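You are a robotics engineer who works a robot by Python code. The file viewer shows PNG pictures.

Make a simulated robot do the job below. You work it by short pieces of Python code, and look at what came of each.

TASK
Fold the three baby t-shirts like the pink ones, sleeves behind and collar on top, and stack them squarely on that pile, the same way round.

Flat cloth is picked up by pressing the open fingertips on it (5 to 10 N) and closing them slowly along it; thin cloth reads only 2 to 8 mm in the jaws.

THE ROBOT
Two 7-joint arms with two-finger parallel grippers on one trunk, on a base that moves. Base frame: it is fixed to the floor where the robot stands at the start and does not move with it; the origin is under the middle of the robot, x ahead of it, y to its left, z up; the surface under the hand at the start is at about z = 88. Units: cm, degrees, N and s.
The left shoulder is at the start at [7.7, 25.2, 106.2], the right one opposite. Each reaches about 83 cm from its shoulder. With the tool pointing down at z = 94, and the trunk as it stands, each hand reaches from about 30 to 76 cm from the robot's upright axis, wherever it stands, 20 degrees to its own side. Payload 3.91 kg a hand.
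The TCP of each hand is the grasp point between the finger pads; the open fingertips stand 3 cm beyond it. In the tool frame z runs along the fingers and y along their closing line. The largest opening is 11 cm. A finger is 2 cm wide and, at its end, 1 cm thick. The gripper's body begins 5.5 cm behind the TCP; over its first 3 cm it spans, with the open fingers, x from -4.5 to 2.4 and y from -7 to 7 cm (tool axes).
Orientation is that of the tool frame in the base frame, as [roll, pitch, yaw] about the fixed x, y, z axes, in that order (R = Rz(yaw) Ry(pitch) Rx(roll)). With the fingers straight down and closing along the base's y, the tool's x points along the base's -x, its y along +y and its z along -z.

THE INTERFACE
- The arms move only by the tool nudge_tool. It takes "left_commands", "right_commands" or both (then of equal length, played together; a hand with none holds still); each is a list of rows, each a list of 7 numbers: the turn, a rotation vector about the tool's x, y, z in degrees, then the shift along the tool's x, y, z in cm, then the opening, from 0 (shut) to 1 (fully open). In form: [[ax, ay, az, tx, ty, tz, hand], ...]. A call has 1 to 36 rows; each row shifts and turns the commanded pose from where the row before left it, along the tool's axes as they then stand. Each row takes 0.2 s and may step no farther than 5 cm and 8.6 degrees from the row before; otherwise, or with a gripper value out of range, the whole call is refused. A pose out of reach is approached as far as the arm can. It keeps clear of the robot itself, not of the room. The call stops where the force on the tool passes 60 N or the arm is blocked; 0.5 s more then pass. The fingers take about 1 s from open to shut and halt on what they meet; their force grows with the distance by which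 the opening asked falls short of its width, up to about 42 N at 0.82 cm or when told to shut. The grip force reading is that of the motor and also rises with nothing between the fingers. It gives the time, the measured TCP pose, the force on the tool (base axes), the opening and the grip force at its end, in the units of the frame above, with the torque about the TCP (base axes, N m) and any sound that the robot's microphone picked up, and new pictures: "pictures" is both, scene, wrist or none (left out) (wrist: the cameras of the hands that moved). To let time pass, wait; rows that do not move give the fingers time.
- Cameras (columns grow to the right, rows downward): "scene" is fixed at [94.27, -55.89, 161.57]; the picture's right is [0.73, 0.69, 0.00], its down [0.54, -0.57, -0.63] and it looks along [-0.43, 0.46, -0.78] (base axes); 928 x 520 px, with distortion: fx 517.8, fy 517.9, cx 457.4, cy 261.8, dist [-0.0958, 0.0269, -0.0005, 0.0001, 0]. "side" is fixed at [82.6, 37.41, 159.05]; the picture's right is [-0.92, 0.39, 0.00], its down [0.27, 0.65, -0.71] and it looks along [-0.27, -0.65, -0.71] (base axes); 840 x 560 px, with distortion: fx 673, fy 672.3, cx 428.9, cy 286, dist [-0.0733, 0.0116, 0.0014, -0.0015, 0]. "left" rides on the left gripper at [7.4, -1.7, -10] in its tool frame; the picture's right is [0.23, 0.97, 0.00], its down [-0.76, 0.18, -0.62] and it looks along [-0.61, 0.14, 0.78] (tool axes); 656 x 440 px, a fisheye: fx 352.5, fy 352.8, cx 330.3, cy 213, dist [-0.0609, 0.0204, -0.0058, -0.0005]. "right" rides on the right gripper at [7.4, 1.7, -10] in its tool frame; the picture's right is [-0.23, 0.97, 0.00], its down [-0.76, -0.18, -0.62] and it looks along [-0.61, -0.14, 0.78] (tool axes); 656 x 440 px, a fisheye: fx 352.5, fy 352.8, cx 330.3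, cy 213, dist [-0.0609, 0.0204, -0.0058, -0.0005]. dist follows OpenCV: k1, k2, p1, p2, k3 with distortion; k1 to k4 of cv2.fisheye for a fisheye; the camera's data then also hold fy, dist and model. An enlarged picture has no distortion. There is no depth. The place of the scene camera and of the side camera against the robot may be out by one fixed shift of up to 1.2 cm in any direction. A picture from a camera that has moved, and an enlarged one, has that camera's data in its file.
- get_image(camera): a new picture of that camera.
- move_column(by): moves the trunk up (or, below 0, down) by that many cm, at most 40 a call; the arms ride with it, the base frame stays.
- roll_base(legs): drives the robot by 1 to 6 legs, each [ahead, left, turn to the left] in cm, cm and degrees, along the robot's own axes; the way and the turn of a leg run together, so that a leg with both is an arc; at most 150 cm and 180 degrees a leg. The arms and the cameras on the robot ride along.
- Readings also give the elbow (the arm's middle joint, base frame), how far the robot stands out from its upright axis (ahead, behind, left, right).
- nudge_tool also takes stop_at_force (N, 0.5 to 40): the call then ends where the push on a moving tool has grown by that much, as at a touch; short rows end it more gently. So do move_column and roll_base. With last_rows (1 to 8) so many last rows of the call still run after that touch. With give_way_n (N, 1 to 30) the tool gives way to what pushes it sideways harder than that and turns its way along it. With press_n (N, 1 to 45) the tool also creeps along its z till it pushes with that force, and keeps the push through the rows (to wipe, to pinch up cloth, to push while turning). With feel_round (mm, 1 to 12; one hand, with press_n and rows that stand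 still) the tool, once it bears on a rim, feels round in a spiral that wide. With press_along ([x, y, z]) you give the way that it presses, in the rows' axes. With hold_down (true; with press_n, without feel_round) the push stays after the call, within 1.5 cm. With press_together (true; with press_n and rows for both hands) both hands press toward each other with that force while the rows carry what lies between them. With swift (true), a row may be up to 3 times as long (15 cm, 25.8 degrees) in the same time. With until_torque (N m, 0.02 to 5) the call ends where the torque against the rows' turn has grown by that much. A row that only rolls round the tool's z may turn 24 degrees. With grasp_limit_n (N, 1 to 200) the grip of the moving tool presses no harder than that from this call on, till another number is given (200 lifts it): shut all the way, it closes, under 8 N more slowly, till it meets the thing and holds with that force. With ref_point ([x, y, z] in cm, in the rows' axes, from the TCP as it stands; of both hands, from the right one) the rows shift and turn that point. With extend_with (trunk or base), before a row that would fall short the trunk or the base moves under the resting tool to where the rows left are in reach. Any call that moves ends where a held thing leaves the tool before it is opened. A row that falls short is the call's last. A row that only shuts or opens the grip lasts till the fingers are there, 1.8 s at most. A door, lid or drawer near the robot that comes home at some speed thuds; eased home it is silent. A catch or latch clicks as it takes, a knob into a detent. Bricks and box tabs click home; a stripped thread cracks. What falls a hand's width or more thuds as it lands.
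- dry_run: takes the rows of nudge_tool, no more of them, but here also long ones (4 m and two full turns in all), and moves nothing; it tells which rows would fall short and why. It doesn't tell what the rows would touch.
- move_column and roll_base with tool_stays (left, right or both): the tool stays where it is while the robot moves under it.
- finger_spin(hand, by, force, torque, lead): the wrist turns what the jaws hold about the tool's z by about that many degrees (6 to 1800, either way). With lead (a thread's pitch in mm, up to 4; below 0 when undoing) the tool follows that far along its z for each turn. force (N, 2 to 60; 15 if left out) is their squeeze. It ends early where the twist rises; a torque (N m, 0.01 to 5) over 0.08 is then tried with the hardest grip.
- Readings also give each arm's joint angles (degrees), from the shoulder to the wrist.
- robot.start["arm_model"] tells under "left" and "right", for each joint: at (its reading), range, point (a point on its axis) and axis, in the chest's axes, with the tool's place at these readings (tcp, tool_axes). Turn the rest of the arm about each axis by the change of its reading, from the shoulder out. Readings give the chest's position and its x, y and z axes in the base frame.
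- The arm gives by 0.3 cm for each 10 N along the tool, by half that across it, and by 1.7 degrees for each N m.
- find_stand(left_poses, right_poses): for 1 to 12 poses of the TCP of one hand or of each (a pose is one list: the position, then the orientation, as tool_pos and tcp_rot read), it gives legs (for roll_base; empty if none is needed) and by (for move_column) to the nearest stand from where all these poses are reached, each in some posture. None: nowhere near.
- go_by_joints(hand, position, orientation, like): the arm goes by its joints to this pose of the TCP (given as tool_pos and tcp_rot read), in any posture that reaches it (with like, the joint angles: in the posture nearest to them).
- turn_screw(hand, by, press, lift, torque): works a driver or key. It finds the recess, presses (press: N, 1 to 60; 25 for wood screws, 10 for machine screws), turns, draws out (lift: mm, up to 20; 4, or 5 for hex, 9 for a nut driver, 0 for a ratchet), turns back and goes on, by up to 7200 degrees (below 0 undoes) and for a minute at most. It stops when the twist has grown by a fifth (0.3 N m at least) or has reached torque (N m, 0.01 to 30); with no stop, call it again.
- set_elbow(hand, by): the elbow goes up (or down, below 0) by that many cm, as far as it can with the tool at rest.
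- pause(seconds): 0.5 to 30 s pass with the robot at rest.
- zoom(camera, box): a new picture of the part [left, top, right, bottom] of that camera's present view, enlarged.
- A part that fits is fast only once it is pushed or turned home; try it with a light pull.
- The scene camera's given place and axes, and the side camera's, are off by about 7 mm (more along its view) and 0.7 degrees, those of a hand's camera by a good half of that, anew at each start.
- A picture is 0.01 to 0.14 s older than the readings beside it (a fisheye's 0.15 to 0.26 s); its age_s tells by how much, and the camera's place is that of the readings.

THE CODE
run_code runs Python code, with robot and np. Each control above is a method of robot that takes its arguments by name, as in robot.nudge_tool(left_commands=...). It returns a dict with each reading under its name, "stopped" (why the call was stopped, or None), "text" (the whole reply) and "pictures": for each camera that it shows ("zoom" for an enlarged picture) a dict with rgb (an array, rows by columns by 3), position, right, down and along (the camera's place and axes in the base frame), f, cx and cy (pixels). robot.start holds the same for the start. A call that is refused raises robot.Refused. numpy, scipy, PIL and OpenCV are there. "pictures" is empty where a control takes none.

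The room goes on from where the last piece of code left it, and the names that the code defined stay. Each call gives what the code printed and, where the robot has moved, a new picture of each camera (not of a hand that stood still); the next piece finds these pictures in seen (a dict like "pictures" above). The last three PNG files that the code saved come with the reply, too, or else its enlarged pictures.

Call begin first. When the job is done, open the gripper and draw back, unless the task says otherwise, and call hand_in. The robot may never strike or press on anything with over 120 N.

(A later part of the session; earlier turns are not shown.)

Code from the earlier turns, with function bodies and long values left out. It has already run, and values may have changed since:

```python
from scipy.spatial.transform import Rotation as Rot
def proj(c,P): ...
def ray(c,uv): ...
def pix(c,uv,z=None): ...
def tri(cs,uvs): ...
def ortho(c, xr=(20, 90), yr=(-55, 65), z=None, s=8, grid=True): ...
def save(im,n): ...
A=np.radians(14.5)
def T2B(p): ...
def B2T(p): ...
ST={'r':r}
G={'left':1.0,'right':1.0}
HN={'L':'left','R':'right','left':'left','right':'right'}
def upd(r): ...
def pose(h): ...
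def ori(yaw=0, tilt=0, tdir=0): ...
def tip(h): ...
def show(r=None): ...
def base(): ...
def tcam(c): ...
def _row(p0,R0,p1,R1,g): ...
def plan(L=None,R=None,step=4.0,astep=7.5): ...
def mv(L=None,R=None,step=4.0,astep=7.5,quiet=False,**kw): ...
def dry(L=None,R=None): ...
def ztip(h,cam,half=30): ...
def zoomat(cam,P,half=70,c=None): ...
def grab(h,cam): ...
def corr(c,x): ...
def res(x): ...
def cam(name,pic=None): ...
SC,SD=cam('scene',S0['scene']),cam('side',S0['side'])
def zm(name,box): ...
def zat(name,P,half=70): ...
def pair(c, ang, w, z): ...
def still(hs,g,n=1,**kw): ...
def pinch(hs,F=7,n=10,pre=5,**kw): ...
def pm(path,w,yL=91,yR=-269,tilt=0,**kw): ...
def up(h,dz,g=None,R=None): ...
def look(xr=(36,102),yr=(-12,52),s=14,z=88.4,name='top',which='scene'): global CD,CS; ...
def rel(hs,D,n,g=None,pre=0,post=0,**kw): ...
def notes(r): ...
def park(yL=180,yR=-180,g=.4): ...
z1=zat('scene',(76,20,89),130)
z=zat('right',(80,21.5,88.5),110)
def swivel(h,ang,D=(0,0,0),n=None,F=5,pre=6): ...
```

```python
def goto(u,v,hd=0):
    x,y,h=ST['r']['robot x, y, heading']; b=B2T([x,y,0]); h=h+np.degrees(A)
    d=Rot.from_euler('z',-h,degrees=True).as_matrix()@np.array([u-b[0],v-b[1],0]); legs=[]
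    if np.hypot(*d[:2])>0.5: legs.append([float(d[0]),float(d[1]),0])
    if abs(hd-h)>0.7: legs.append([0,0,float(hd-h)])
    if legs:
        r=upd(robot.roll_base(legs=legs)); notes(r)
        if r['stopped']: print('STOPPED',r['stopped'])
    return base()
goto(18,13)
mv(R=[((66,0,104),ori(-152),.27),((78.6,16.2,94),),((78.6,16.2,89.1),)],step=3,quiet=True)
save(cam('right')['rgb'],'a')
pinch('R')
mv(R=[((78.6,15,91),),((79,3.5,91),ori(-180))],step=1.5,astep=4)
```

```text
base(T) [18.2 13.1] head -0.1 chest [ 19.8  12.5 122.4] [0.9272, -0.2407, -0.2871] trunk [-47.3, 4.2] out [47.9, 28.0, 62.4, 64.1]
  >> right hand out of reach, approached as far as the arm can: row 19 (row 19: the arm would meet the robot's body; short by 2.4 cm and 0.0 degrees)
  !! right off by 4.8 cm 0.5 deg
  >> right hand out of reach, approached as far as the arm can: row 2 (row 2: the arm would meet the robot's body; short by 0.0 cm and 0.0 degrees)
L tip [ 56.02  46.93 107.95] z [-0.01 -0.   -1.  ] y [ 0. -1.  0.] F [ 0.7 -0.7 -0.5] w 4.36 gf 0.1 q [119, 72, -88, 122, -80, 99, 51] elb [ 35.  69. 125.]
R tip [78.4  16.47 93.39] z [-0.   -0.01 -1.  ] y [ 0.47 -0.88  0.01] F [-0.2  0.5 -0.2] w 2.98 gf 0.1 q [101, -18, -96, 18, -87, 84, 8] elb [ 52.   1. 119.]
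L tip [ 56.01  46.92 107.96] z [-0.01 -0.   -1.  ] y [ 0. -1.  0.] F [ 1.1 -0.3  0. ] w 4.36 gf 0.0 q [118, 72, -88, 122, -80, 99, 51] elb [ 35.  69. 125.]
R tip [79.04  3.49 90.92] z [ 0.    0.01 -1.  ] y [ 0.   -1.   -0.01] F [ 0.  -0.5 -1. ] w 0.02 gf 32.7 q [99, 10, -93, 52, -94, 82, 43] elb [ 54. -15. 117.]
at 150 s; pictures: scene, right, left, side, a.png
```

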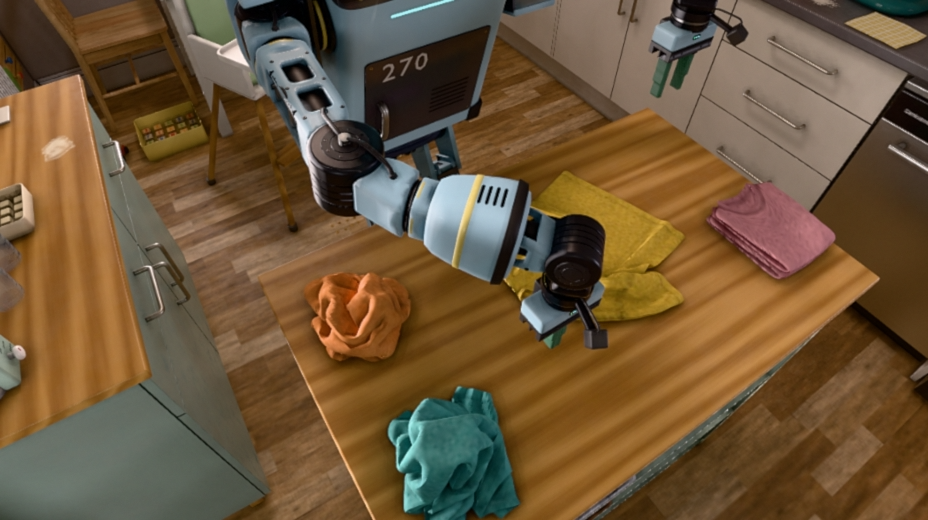

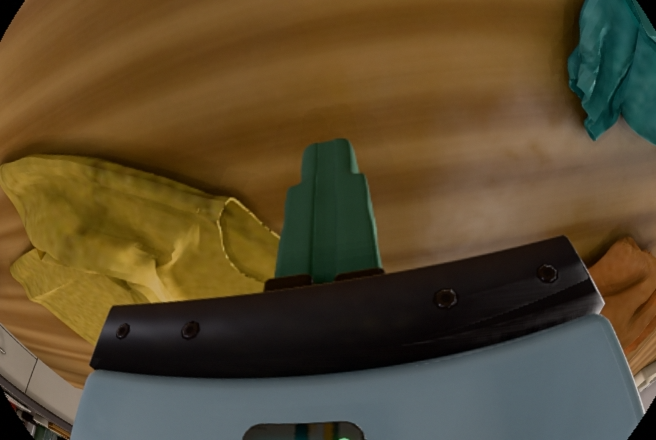

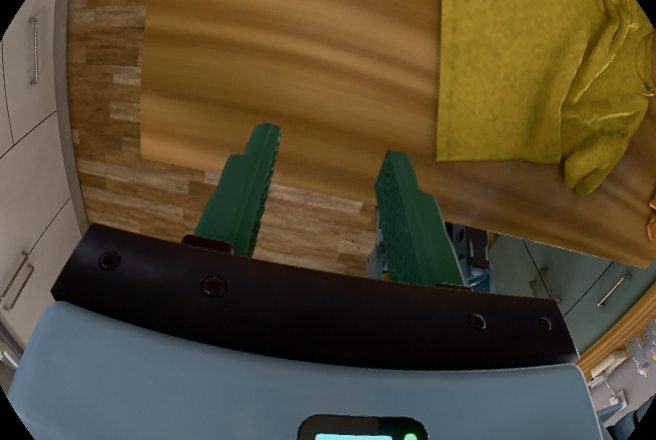

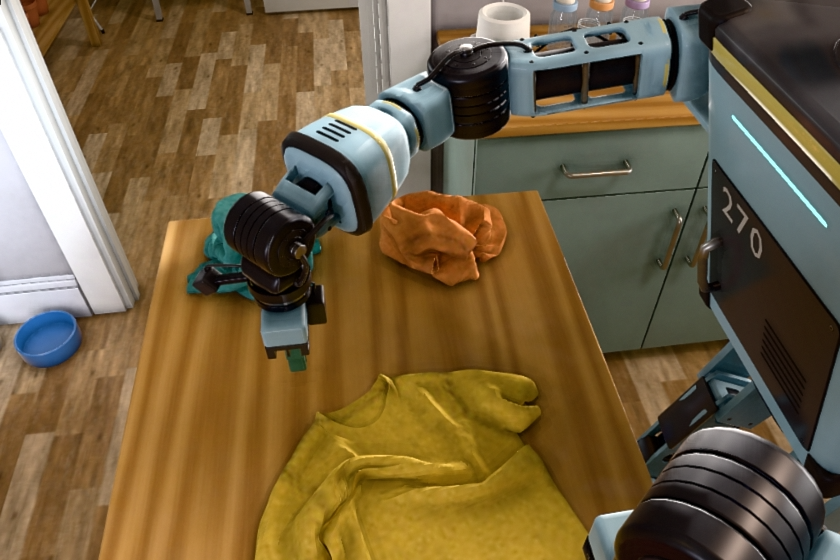

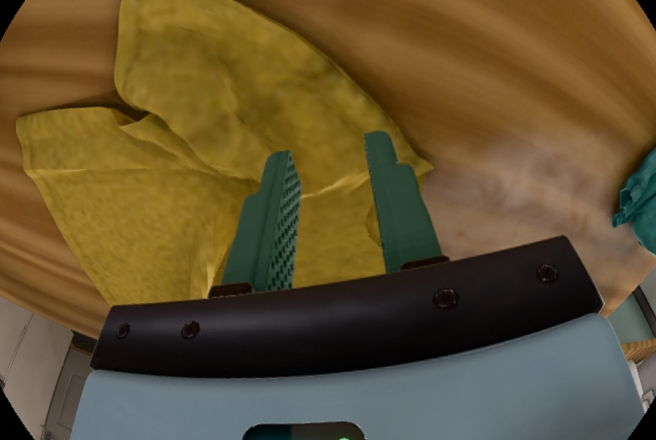

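```python
_mv=mv
def mv(L=None,R=None,step=4.0,astep=7.5,quiet=False,tol=1.0,**kw):
    rows,cur=plan(L,R,step,astep)
    n=len(next(iter(rows.values())))
    for i in range(0,n,36):
        r=upd(robot.nudge_tool(**{h+'_commands':rows[h][i:i+36] for h in rows},**kw))
        for h in rows: G[h]=rows[h][min(i+35,n-1)][6]
        notes(r)
        if r['stopped'] or 'out of reach' in r['text']: break
    bad=False
    for h in rows:
        e=np.linalg.norm(tip(h)-cur[h][0]); a=np.degrees(Rot.from_matrix(pose(h)[1].T@cur[h][1]).magnitude())
        if (e>tol or a>4) and 'stop_at_force' not in kw and 'press_n' not in kw:
            print('  !! %s off by %.1f cm %.1f deg'%(h,e,a)); bad=True
    if not quiet or bad or r['stopped']: show(r)
    if bad: raise RuntimeError('fell short')
    return r
mv(R=((72,0,98),ori(-152),.27),quiet=True)
goto(19.5,21)
mv(R=[((78.6,16.2,94),),((78.6,16.2,89.1),)],step=3)
pinch('R')
assert ST['r']['right_grip_width']>0.1
mv(R=[((78.6,15,91),),((79,3.5,91),ori(-180))],step=1.5,astep=4)
```

```text
base(T) [19.1 21.1] head -0.5 chest [ 21.   21.3 122.3] [0.9269, -0.2422, -0.2868] trunk [-47.3, 4.1] out [63.8, 28.0, 63.0, 43.3]
L tip [ 57.17  55.11 107.98] z [-0.01 -0.   -1.  ] y [ 0. -1.  0.] F [ 0.2 -0.4  0.9] w 4.36 gf 0.1 q [118, 72, -88, 122, -80, 99, 51] elb [ 36.  77. 125.]
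R tip [78.53 16.07 89.3 ] z [ 0.  0. -1.] y [ 0.47 -0.88 -0.  ] F [-0.  -1.   0.5] w 2.97 gf 0.1 q [97, 5, -93, 51, -95, 81, 19] elb [ 56.  -4. 116.]
L tip [ 57.13  55.09 107.97] z [-0.01 -0.   -1.  ] y [ 0. -1.  0.] F [-0.4 -0.2  0.6] w 4.36 gf 0.0 q [118, 72, -88, 122, -80, 99, 51] elb [ 36.  77. 125.]
R tip [78.63 16.05 88.36] z [ 0.01  0.   -1.  ] y [ 0.48 -0.88 -0.  ] F [ 0.1 -1.3  7.5] w 0.37 gf 4.7 q [96, 4, -94, 51, -95, 80, 18] elb [ 56.  -4. 116.]
L tip [ 57.16  55.11 107.97] z [-0.01 -0.   -1.  ] y [ 0. -1.  0.] F [ 1.2 -0.4 -0.1] w 4.36 gf 0.0 q [118, 72, -88, 122, -80, 99, 51] elb [ 36.  77. 125.]
R tip [78.95  3.6  90.58] z [-0.01  0.   -1.  ] y [-0. -1. -0.] F [ 0.6  0.5 -0.3] w 0.21 gf 41.9 q [98, 22, -92, 64, -94, 82, 42] elb [ 55. -14. 117.]
at 165 s; pictures: scene, right, left, side
```

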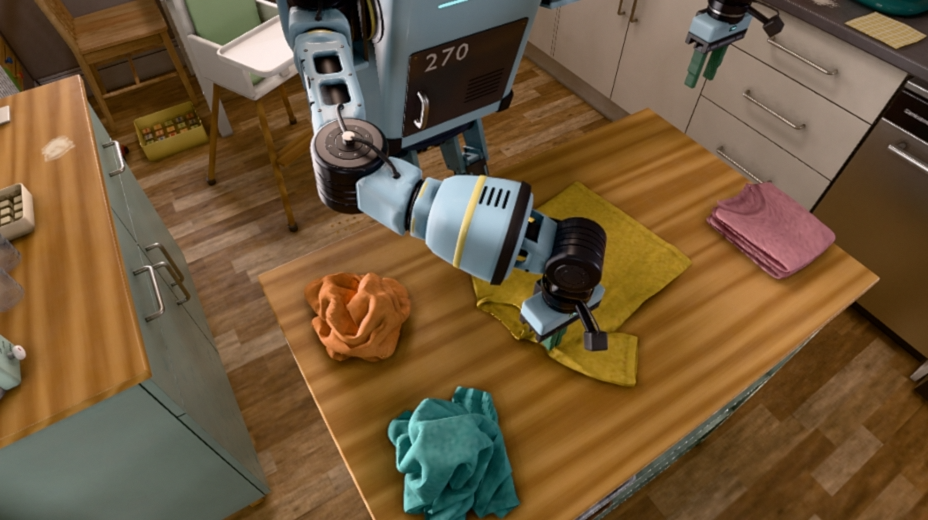

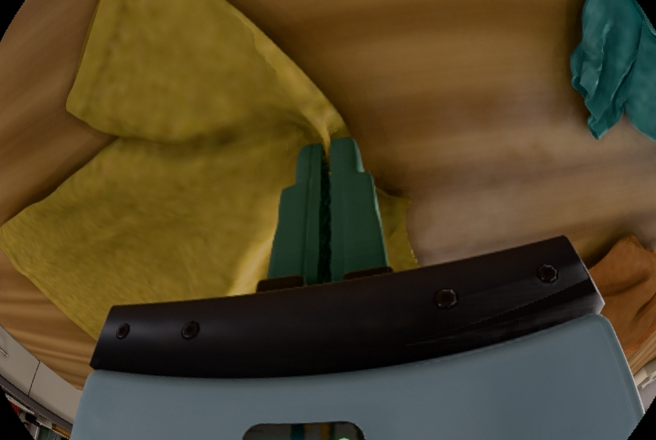

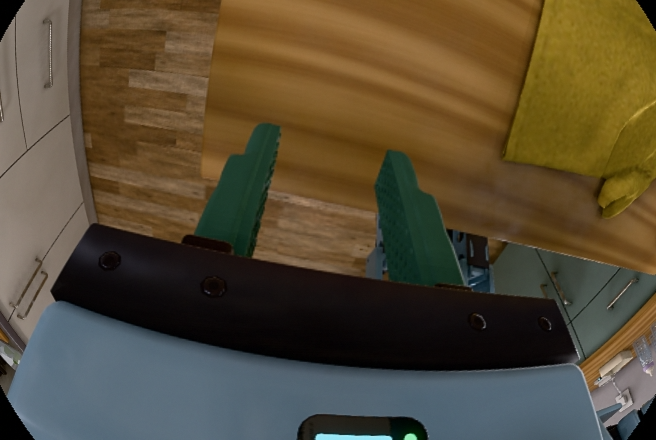

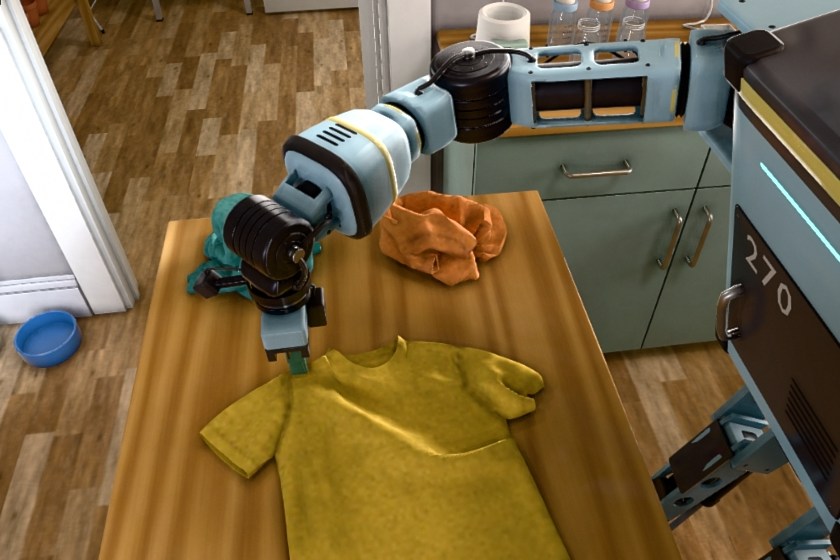

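```python
r=upd(robot.roll_base(legs=[[-1,-12,0]],tool_stays='right')); notes(r); base(); show(r)
q=pix(SD,[(447,344),(400,336),(458,348)],88.4); print(q.round(1))
pL=q[0][:2]+np.array([0.1,1.8])
mv(L=[((54,22,100),ori(185),.27),((*pL,95),ori(185)),((*pL,89.1),)],step=3)
save(cam('left')['rgb'],'a')
pinch('L')
still('L',0,n=2); show()
```

```text
base(T) [18.3  8.9] head -0.5 chest [ 20.    9.1 122.3] [0.927, -0.243, -0.2857] trunk [-47.3, 4.1] out [70.8, 28.0, 62.7, 31.3]
L tip [ 56.2   43.19 108.04] z [-0.01 -0.   -1.  ] y [ 0. -1.  0.] F [-0.6  0.3  0.5] w 4.36 gf 0.0 q [118, 72, -88, 122, -80, 99, 51] elb [ 35.  65. 125.]
R tip [78.96  3.63 90.54] z [-0.01  0.   -1.  ] y [-0. -1.  0.] F [-0.4 -0.5 -0.3] w 0.21 gf 41.5 q [98, 3, -92, 46, -94, 83, 43] elb [ 55. -15. 117.]
[[59.6  0.7 88.4]
 [65.7 -1.7 88.4]
 [58.2  1.6 88.4]]
L tip [59.73  2.43 89.09] z [ 0.  0. -1.] y [ 0.09 -1.   -0.  ] F [ 0.4  0.1 -0.4] w 2.99 gf 0.0 q [99, 2, -100, 87, -98, 80, 92] elb [ 55.  32. 117.]
R tip [78.96  3.59 90.56] z [-0.01  0.   -1.  ] y [-0. -1. -0.] F [-0.3 -0.4  0.9] w 0.21 gf 42.5 q [98, 3, -92, 46, -94, 83, 43] elb [ 55. -15. 117.]
L tip [59.79  2.41 88.26] z [ 0. -0. -1.] y [ 0.09 -1.    0.  ] F [-0.3  0.5  6.9] w 0.35 gf 16.8 q [98, 2, -100, 87, -98, 79, 91] elb [ 55.  32. 116.]
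R tip [78.93  3.61 90.56] z [-0.01  0.   -1.  ] y [-0. -1. -0.] F [-0.6  0.9  0. ] w 0.21 gf 41.7 q [98, 3, -92, 46, -94, 83, 43] elb [ 55. -15. 117.]
L tip [59.79  2.41 88.26] z [ 0. -0. -1.] y [ 0.09 -1.    0.  ] F [-0.6  1.8  6.9] w 0.35 gf 16.4 q [98, 2, -100, 87, -98, 79, 91] elb [ 55.  32. 116.]
R tip [78.92  3.62 90.56] z [-0.01  0.   -1.  ] y [-0. -1. -0.] F [-0.6 -0.9 -1.1] w 0.21 gf 41.5 q [98, 3, -92, 46, -94, 83, 43] elb [ 55. -15. 117.]
at 182 s; pictures: scene, left, side, a.png
```

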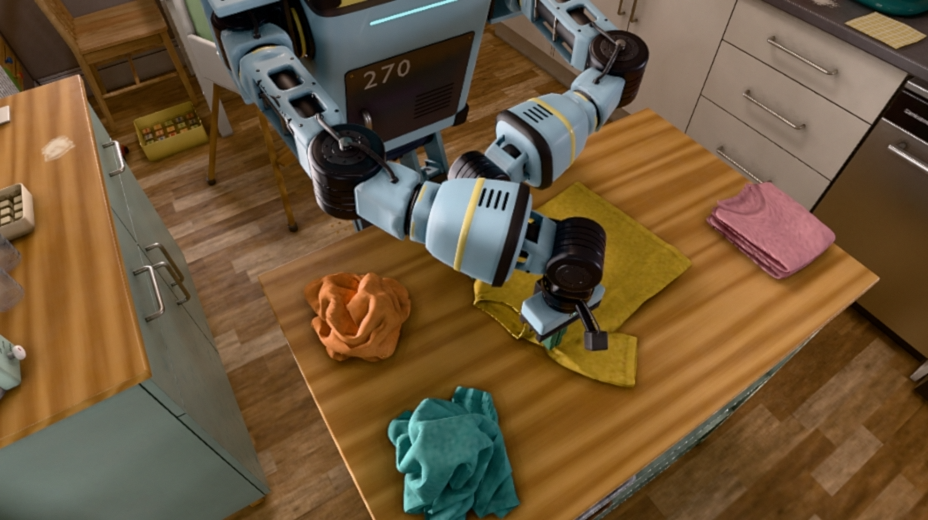

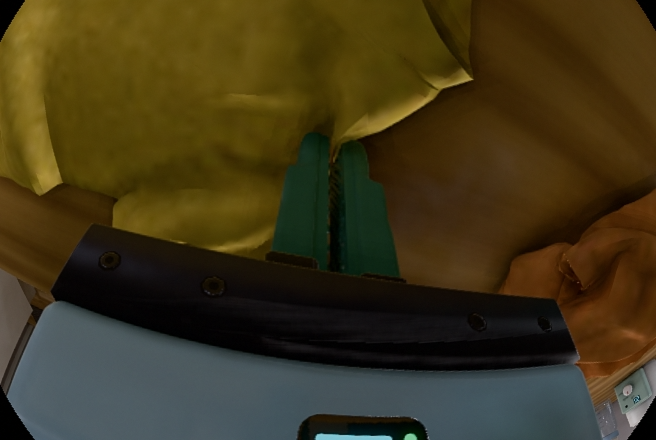

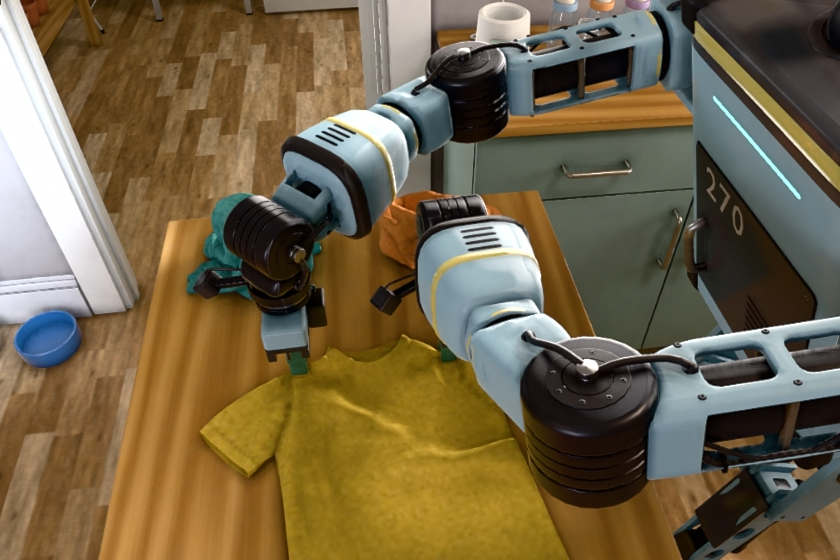

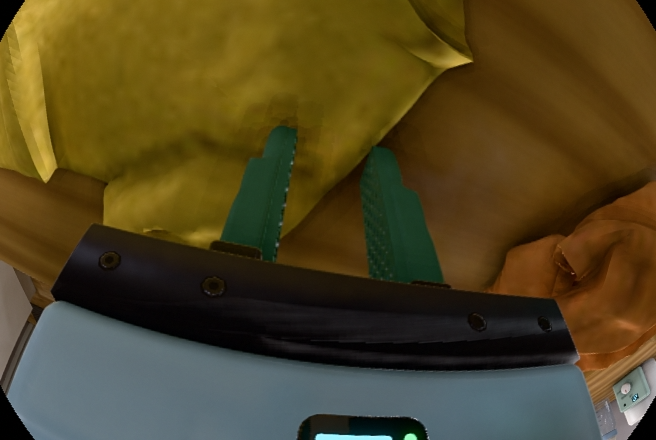

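```python
mv(L=up('L',2.3),step=1.2)
pm([((69,6),90,96),((67,10),80,103),((62,14),58,115),((58,15),30,124),((54,15),0,127)],19.8,yL=92,yR=-269,step=2.5,astep=5)
goto(-1,19)
pm([((34,20),-1,125),((34,20),-1,108)],20.2,step=2.5)
```

```text
L tip [59.79  2.41 90.29] z [ 0. -0. -1.] y [ 0.09 -1.    0.  ] F [-0.3  0.9 -0.3] w 0.31 gf 16.7 q [100, 2, -99, 88, -97, 81, 92] elb [ 55.  32. 117.]
R tip [78.98  3.59 90.56] z [-0.01  0.   -1.  ] y [-0. -1. -0.] F [-0.7  0.2  0.3] w 0.21 gf 42.1 q [98, 3, -92, 46, -94, 83, 43] elb [ 55. -15. 117.]
L tip [ 53.87  24.84 126.83] z [-0.  0. -1.] y [-1.   -0.04  0.  ] F [ 0.  -0.5  0.1] w 0.31 gf 16.3 q [130, 38, -83, 108, -59, 106, -12] elb [ 44.  52. 139.]
R tip [ 54.09   5.31 126.99] z [-0. -0. -1.] y [-1.   -0.02  0.  ] F [-0.5  0.6  0.5] w 0.21 gf 42.2 q [135, 19, -90, 96, -56, 97, 169] elb [ 46. -24. 144.]
base(T) [-1.1 18.8] head -0.2 chest [ -1.5  18.9 125.2] [0.9521, -0.2495, -0.177] trunk [-50.2, 1.2] out [41.4, 28.0, 50.1, 38.7]
L tip [ 34.2   29.97 108.16] z [-0.  0. -1.] y [-1.  0.  0.] F [-0.5 -0.2  0. ] w 0.31 gf 16.2 q [118, 35, -96, 122, -77, 86, -4] elb [ 29.  60. 132.]
R tip [ 33.84   9.99 108.35] z [ 0.  0. -1.] y [-1.  0. -0.] F [0.5 0.9 0.2] w 0.21 gf 42.0 q [138, 25, -117, 120, -66, 67, 172] elb [ 27. -18. 141.]
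at 196 s; pictures: scene, right, left, side
```

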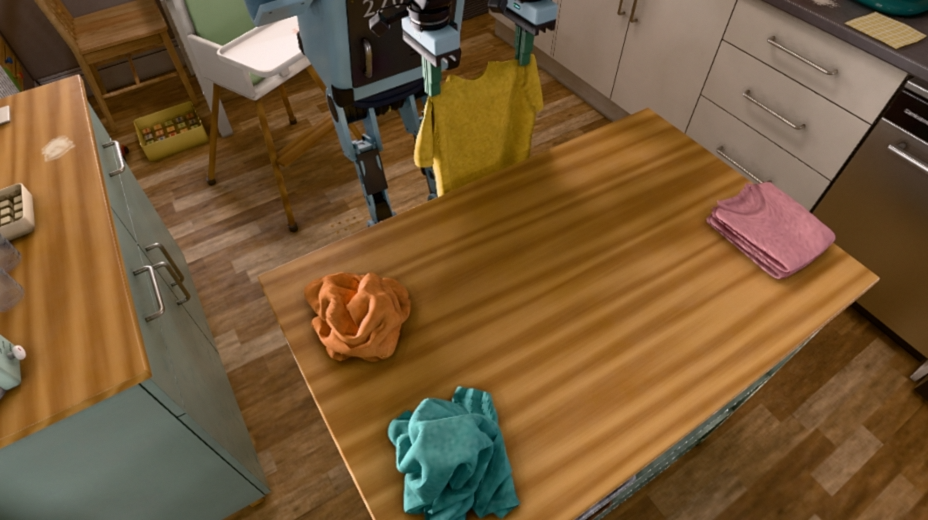

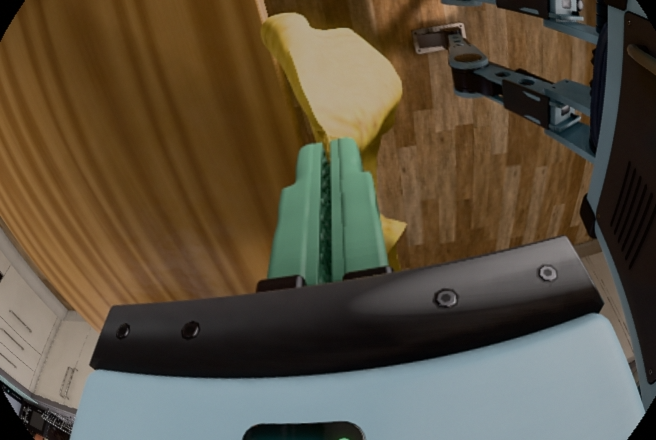

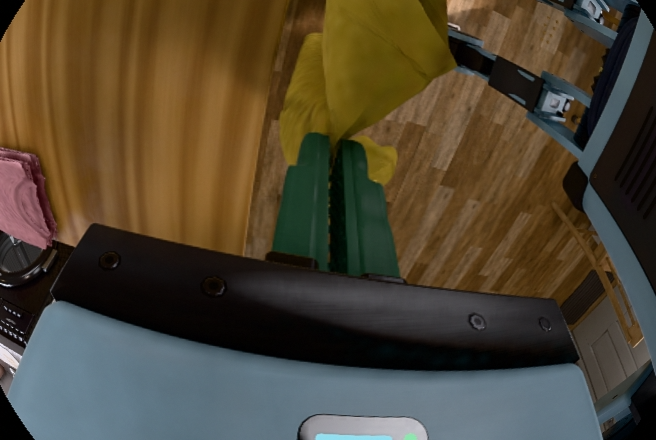

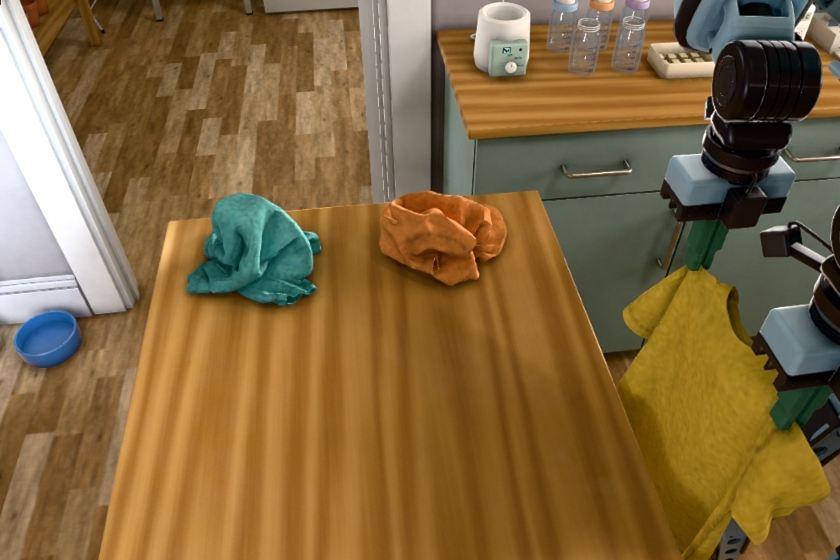

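```python
pm([((45,20),-1,103),((54,20),-1,97)],20.2,step=2,quiet=True)
goto(16,19)
save(cam('scene')['rgb'],'a')
pm([((74,20),-1,93.5),((78.5,20),-1,89.3)],20.4,step=1.2)
save(cam('scene')['rgb'],'b')
still('LR',.25,n=4)
mv(up('L',5),up('R',5),step=2,quiet=True)
mv(L=((70,38,104),ori(90),.4),R=((70,0,104),ori(-225),.4),quiet=True)
park(90,-180); look();
```

```text
base(T) [16.5 19. ] head 0.1 chest [ 16.9  19.  123.8] [0.9393, -0.2447, -0.2406] trunk [-48.6, 2.8] out [60.7, 28.0, 41.6, 38.5]
L tip [78.52 30.15 89.08] z [-0. -0. -1.] y [-1.  0.  0.] F [ 0.5 -0.7  0.4] w 0.31 gf 16.4 q [98, 7, -100, 43, -87, 78, -54] elb [ 53.  46. 118.]
R tip [78.3   9.84 89.19] z [ 0.  0. -1.] y [-1. -0. -0.] F [-0.7 -0.3  0.6] w 0.23 gf 42.4 q [104, 2, -118, 41, -68, 71, 125] elb [ 53.  -5. 120.]
at 219 s; pictures: scene, right, left, side, a.png, b.png, top.png
```

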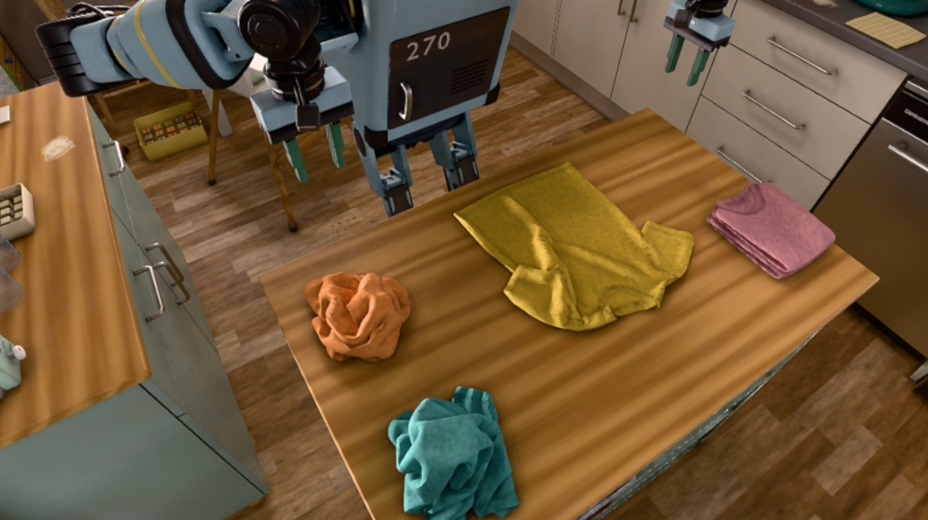

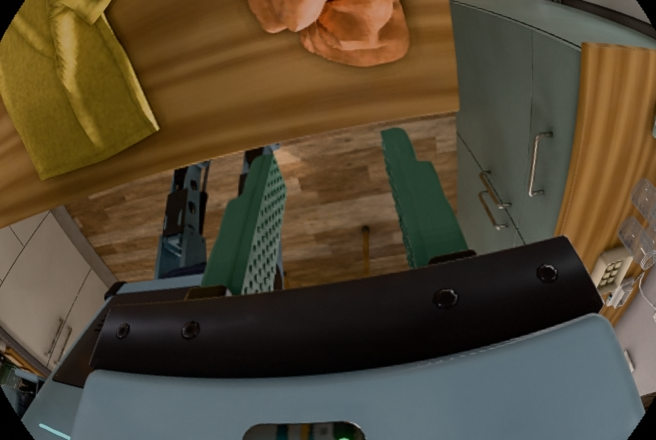

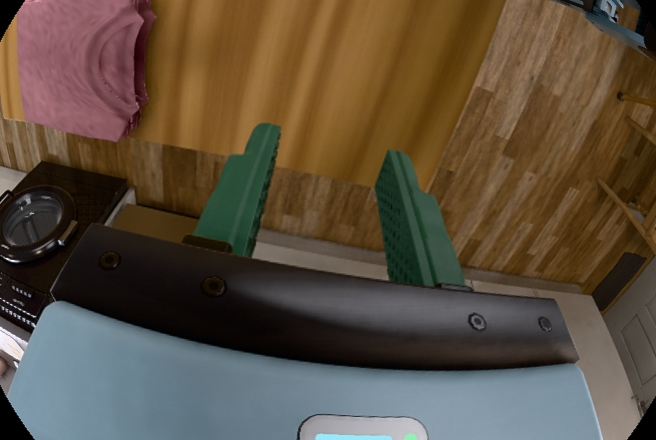

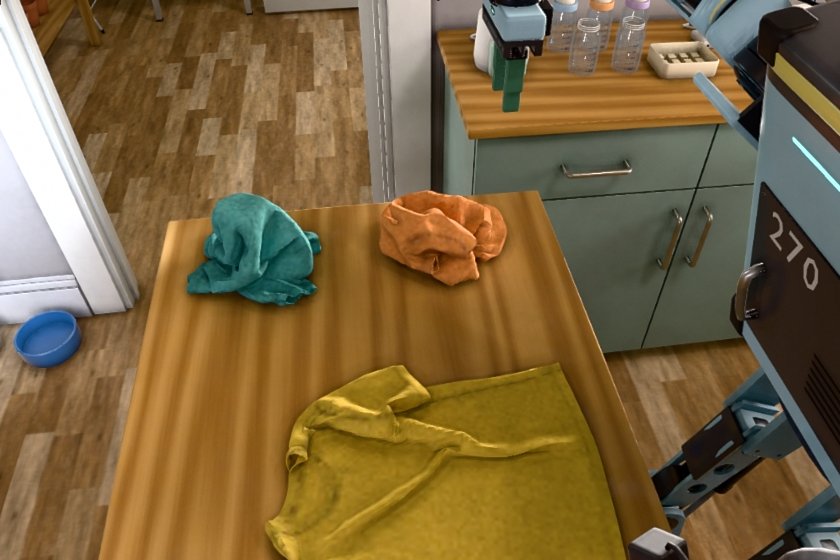

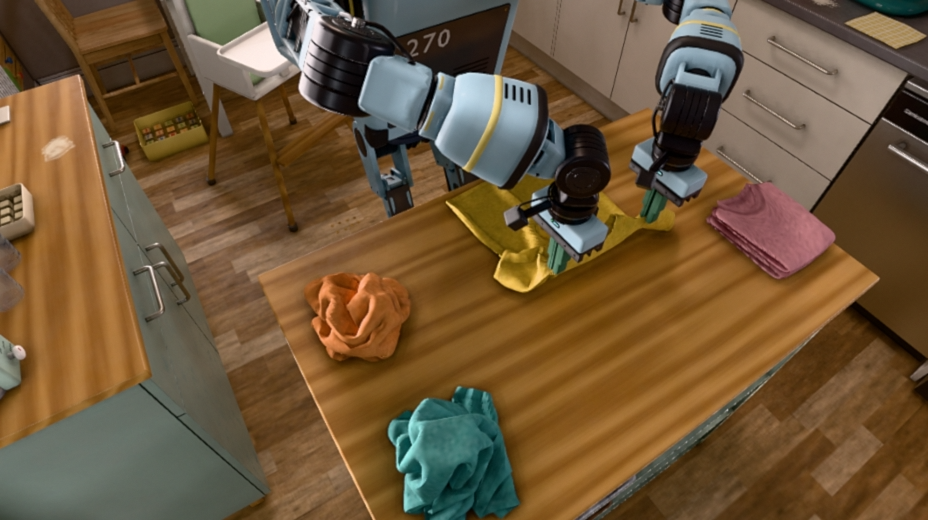

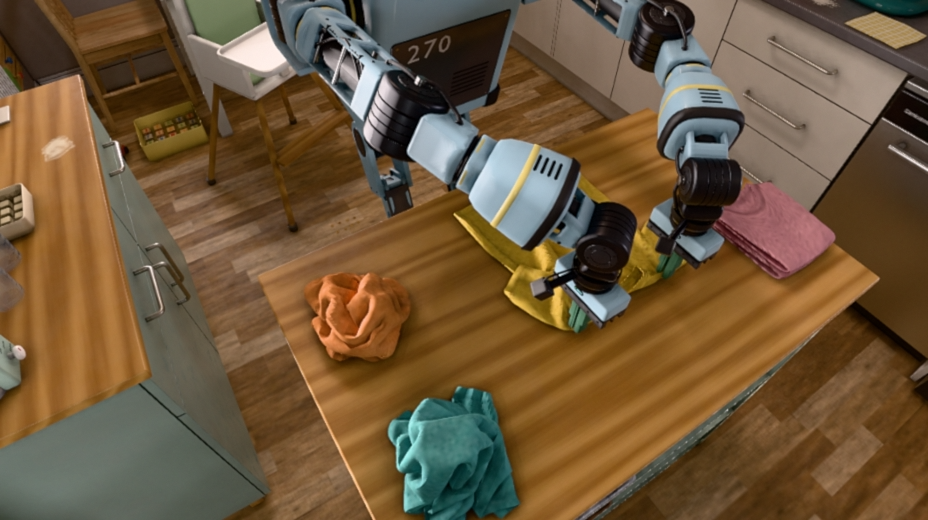

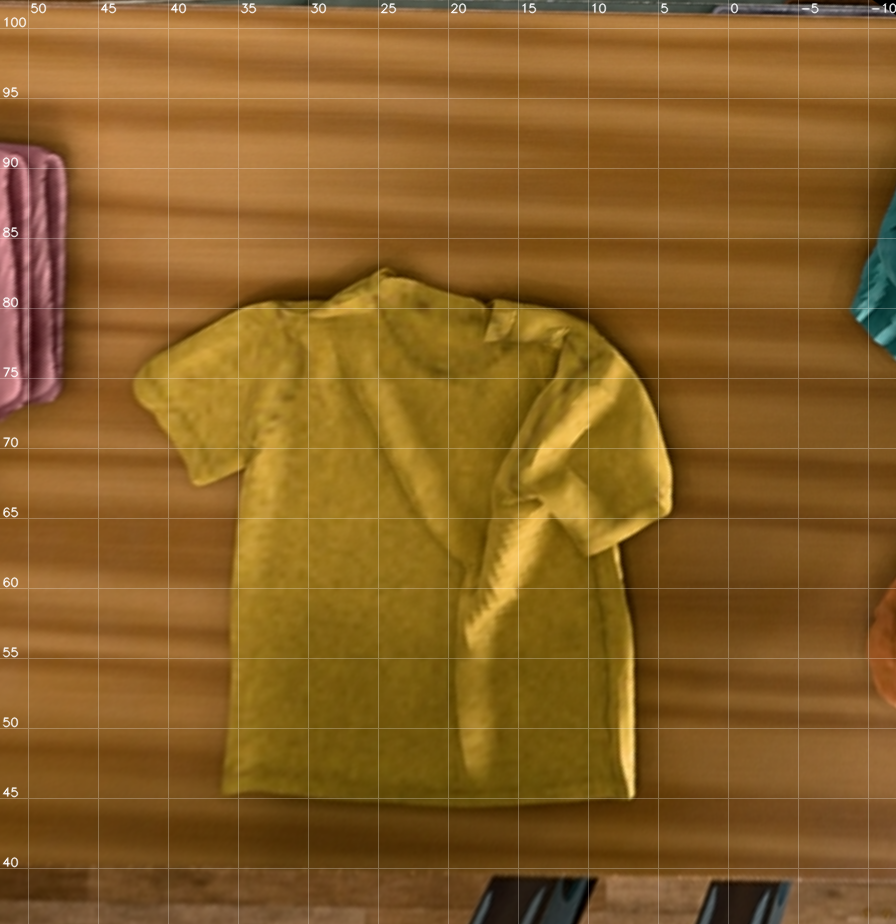

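```python
def slide(D,ang=None,F=3,pre=6,stepc=0.7,post=0):
    # D: {hand:(du,dv)}; ang {hand:deg}
    ang=ang or {}; n=int(max([3]+[np.linalg.norm(d)/stepc for d in D.values()]+[abs(a)/4 for a in ang.values()])); rows={}
    n=min(n,36-pre-post)
    for hh,d in D.items():
        h=HN[hh]; p,R=pose(h); rs=[[0,0,0,0,0,0,float(G[h])]]*pre; pp,RR=p,R; t=tip(h)
        for k in range(1,n+1):
            Rk=Rot.from_euler('z',ang.get(hh,0)*k/n,degrees=True).as_matrix()@R; pk=t+np.array([*d,0])*k/n-3*Rk[:,2]
            rs.append(_row(pp,RR,pk,Rk,G[h])); pp,RR=pk,Rk
        rows[h+'_commands']=rs+[[0,0,0,0,0,0,float(G[h])]]*post
    r=upd(robot.nudge_tool(**rows,press_n=F)); notes(r); show(r); return r
mv(L=[((68,42,100),ori(120),0),((73,39.5,93),),((73,39.5,89.3),)],R=[((62,0,102),ori(-160),0),((66.3,6,94),),((66.3,6,89.6),)],step=3,quiet=True)
slide({'L':(0.5,2.3),'R':(6.8,-6.6)},{'R':40},pre=8)
mv(up('L',5),up('R',5),quiet=True); park(90,-180); look();
```

```text
L tip [73.51 41.61 88.28] z [-0. -0. -1.] y [-0.87 -0.5   0.01] F [ 0.3 -0.8  2.8] w 0.0 gf 32.2 q [99, 32, -100, 72, -92, 76, -19] elb [ 49.  59. 118.]
R tip [73.1  -0.56 88.5 ] z [-0. -0. -1.] y [ 0.87 -0.5  -0.  ] F [-1.   0.5  1.6] w 0.0 gf 32.5 q [105, 27, -110, 72, -84, 70, -15] elb [ 51. -19. 121.]
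at 233 s; pictures: scene, right, side, top.png
```

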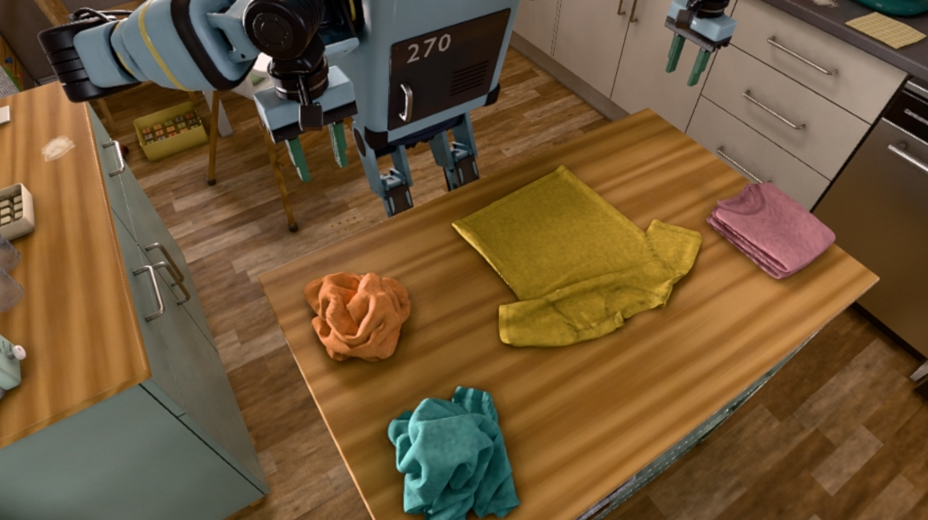

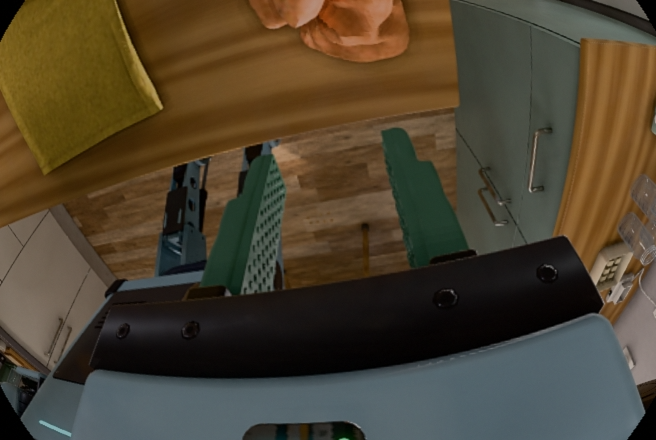

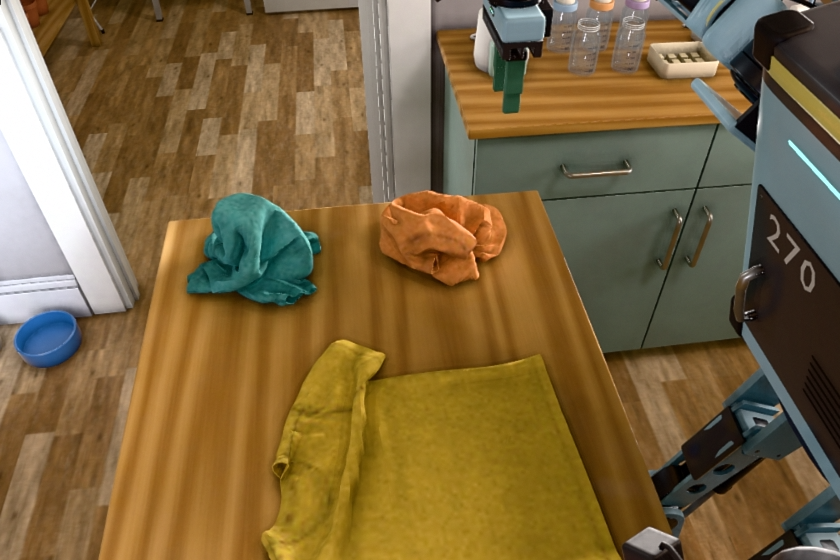

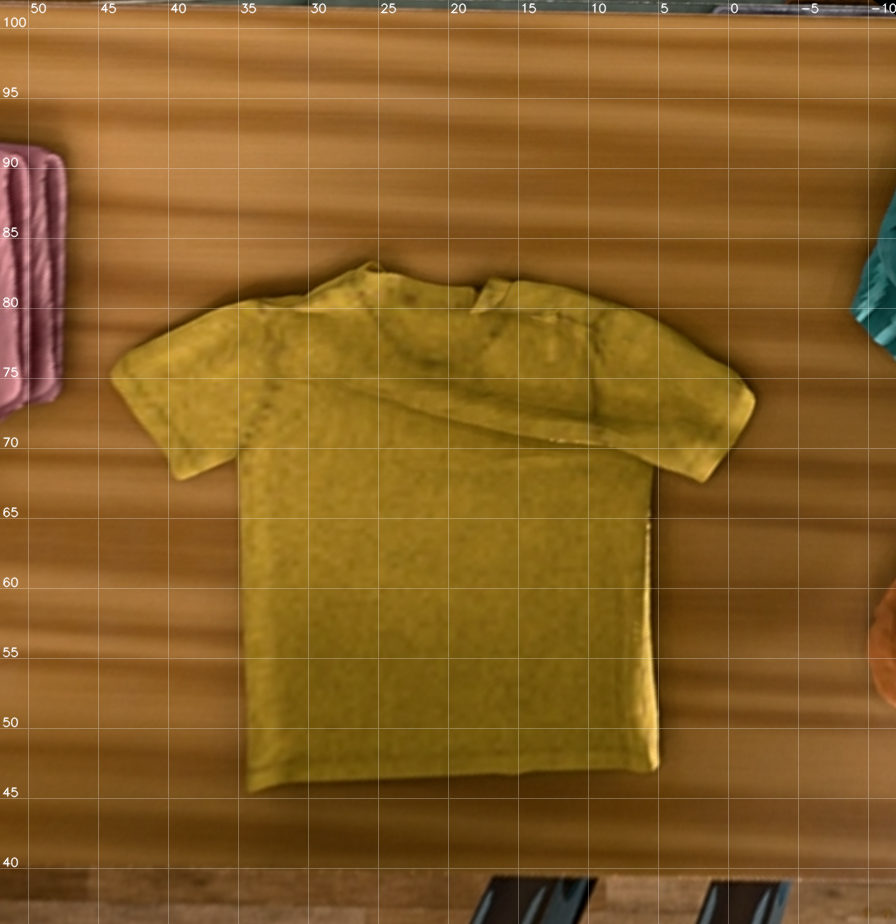

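```python
goto(13,20)
mv(L=[((50,36,98),ori(90),0),((48.5,31,93),),((48.5,31,89.1),)],R=[((50,2,100),ori(-180),0),((49.5,9.5,93),),((49.5,9.5,89.1),)],step=3,quiet=True)
slide({'L':(-3.2,1.2),'R':(-4.6,0.2)},pre=7,stepc=.5)
mv(up('L',5),up('R',5),quiet=True); park(90,-180); look();
save(zat('scene',(76,20,89),130)['rgb'],'a')
```

```text
base(T) [12.8 20.1] head -0.1 chest [ 14.1  20.  123. ] [0.9332, -0.2431, -0.2646] trunk [-48.0, 3.5] out [43.8, 28.0, 62.4, 63.8]
L tip [45.27 32.14 88.16] z [ 0. -0. -1.] y [-1.  0. -0.] F [ 1.2 -0.3  1.9] w 0.03 gf 32.2 q [96, 36, -105, 126, -108, 79, 3] elb [ 44.  62. 117.]
R tip [45.23  9.83 88.25] z [ 0.    0.01 -1.  ] y [-0.   -1.   -0.01] F [1.9 0.9 3.8] w 0.0 gf 32.6 q [107, 29, -116, 125, -104, 68, 99] elb [ 46. -19. 122.]
at 246 s; pictures: scene, right, left, side, top.png, a.png
```

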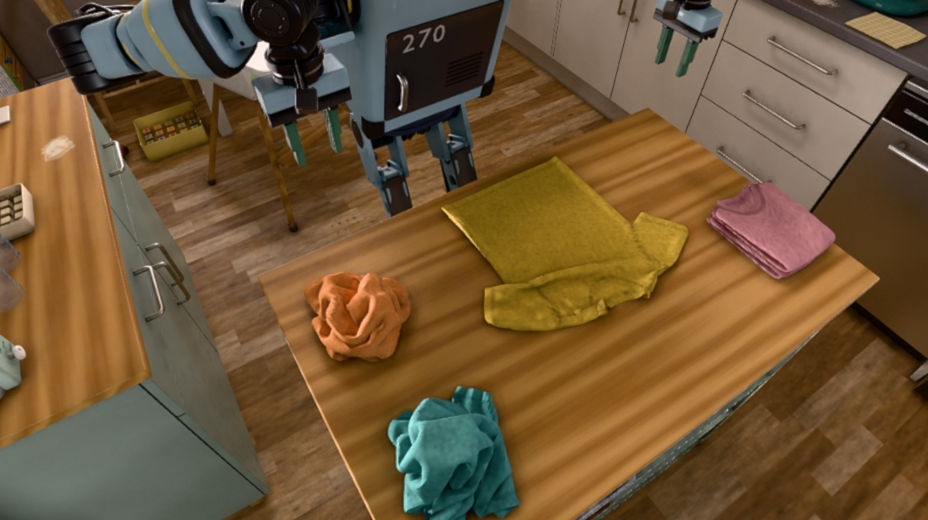

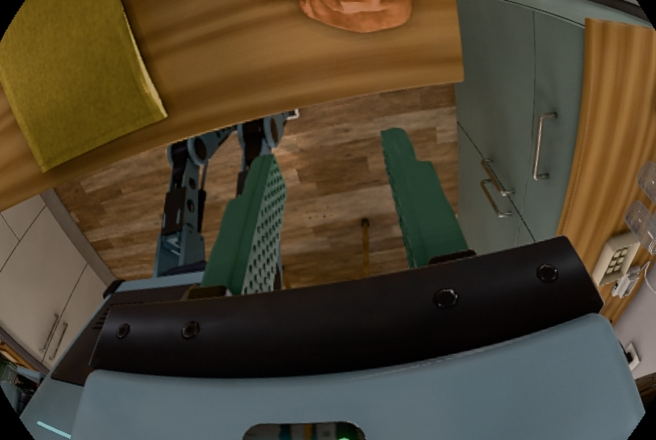

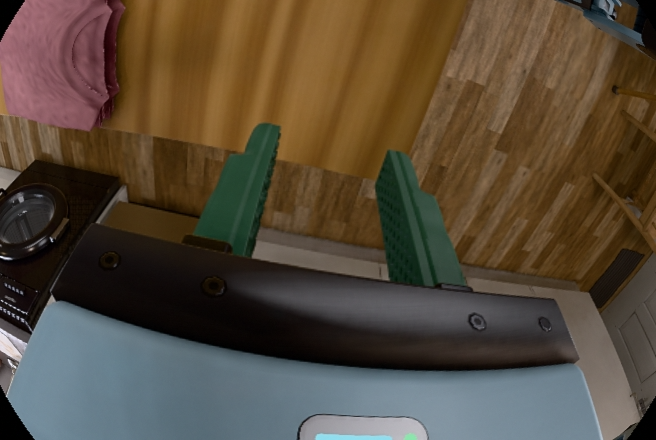

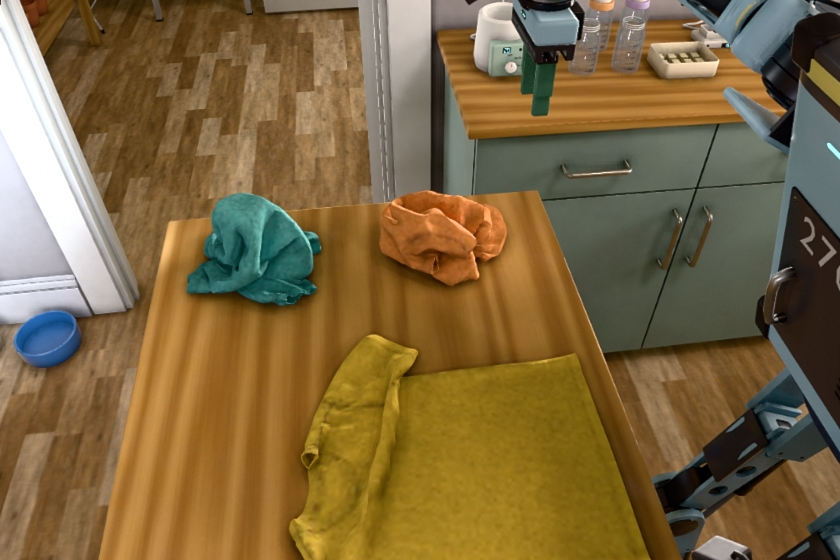

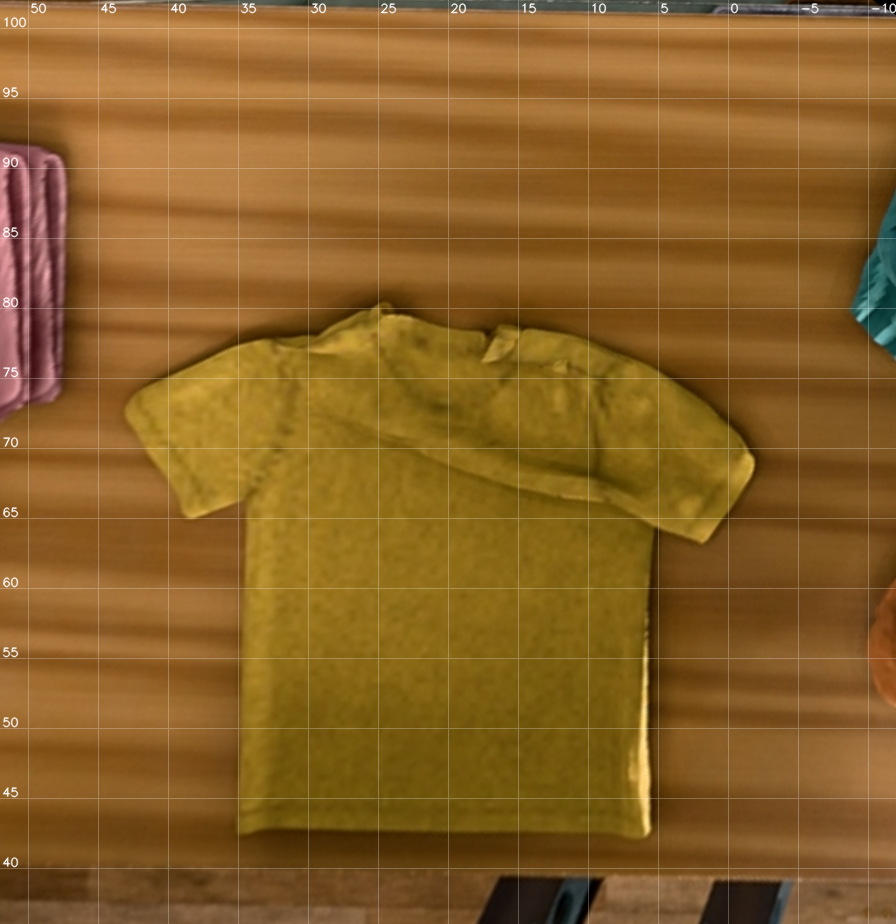

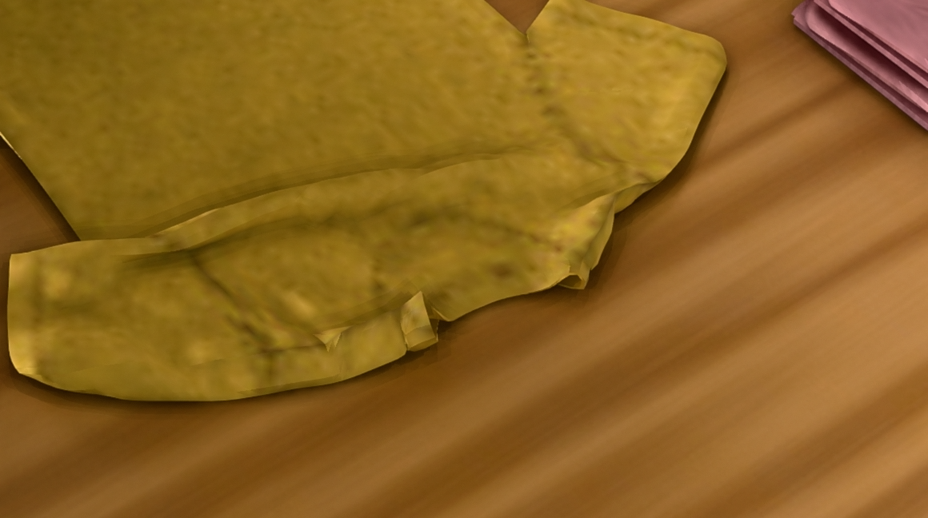

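```python
goto(18,19)
mv(L=[((52,30,100),ori(180),.7),((49,14,93),),((49,14,88.9),)],R=[((66,0,100),ori(-180),.5),((74.5,13,94),),((74.5,13,89.6),)],step=3,quiet=True)
still('L',.7,n=6,press_n=6)
slide({'R':(5.2,0.3)},F=2,pre=8,stepc=.5)
save(cam('right')['rgb'],'a')
mv(R=up('R',5),quiet=True)
```

```text
base(T) [17.7 18.9] head -0.1 chest [ 18.9  19.  123.2] [0.9342, -0.2435, -0.2607] trunk [-48.0, 3.4] out [43.4, 28.0, 62.6, 63.8]
L tip [48.97 13.9  88.16] z [-0.  0. -1.] y [-0. -1. -0.] F [-0.7 -0.4  5.4] w 7.7 gf 0.1 q [95, 5, -102, 107, -104, 80, 104] elb [ 54.  44. 116.]
R tip [79.61 13.3  88.34] z [-0.01 -0.   -1.  ] y [ 0. -1.  0.] F [-2.2 -0.   3. ] w 5.49 gf 0.1 q [96, -4, -102, 30, -85, 77, 34] elb [ 53.  -1. 117.]
at 259 s; pictures: scene, right, left, side, a.png
```

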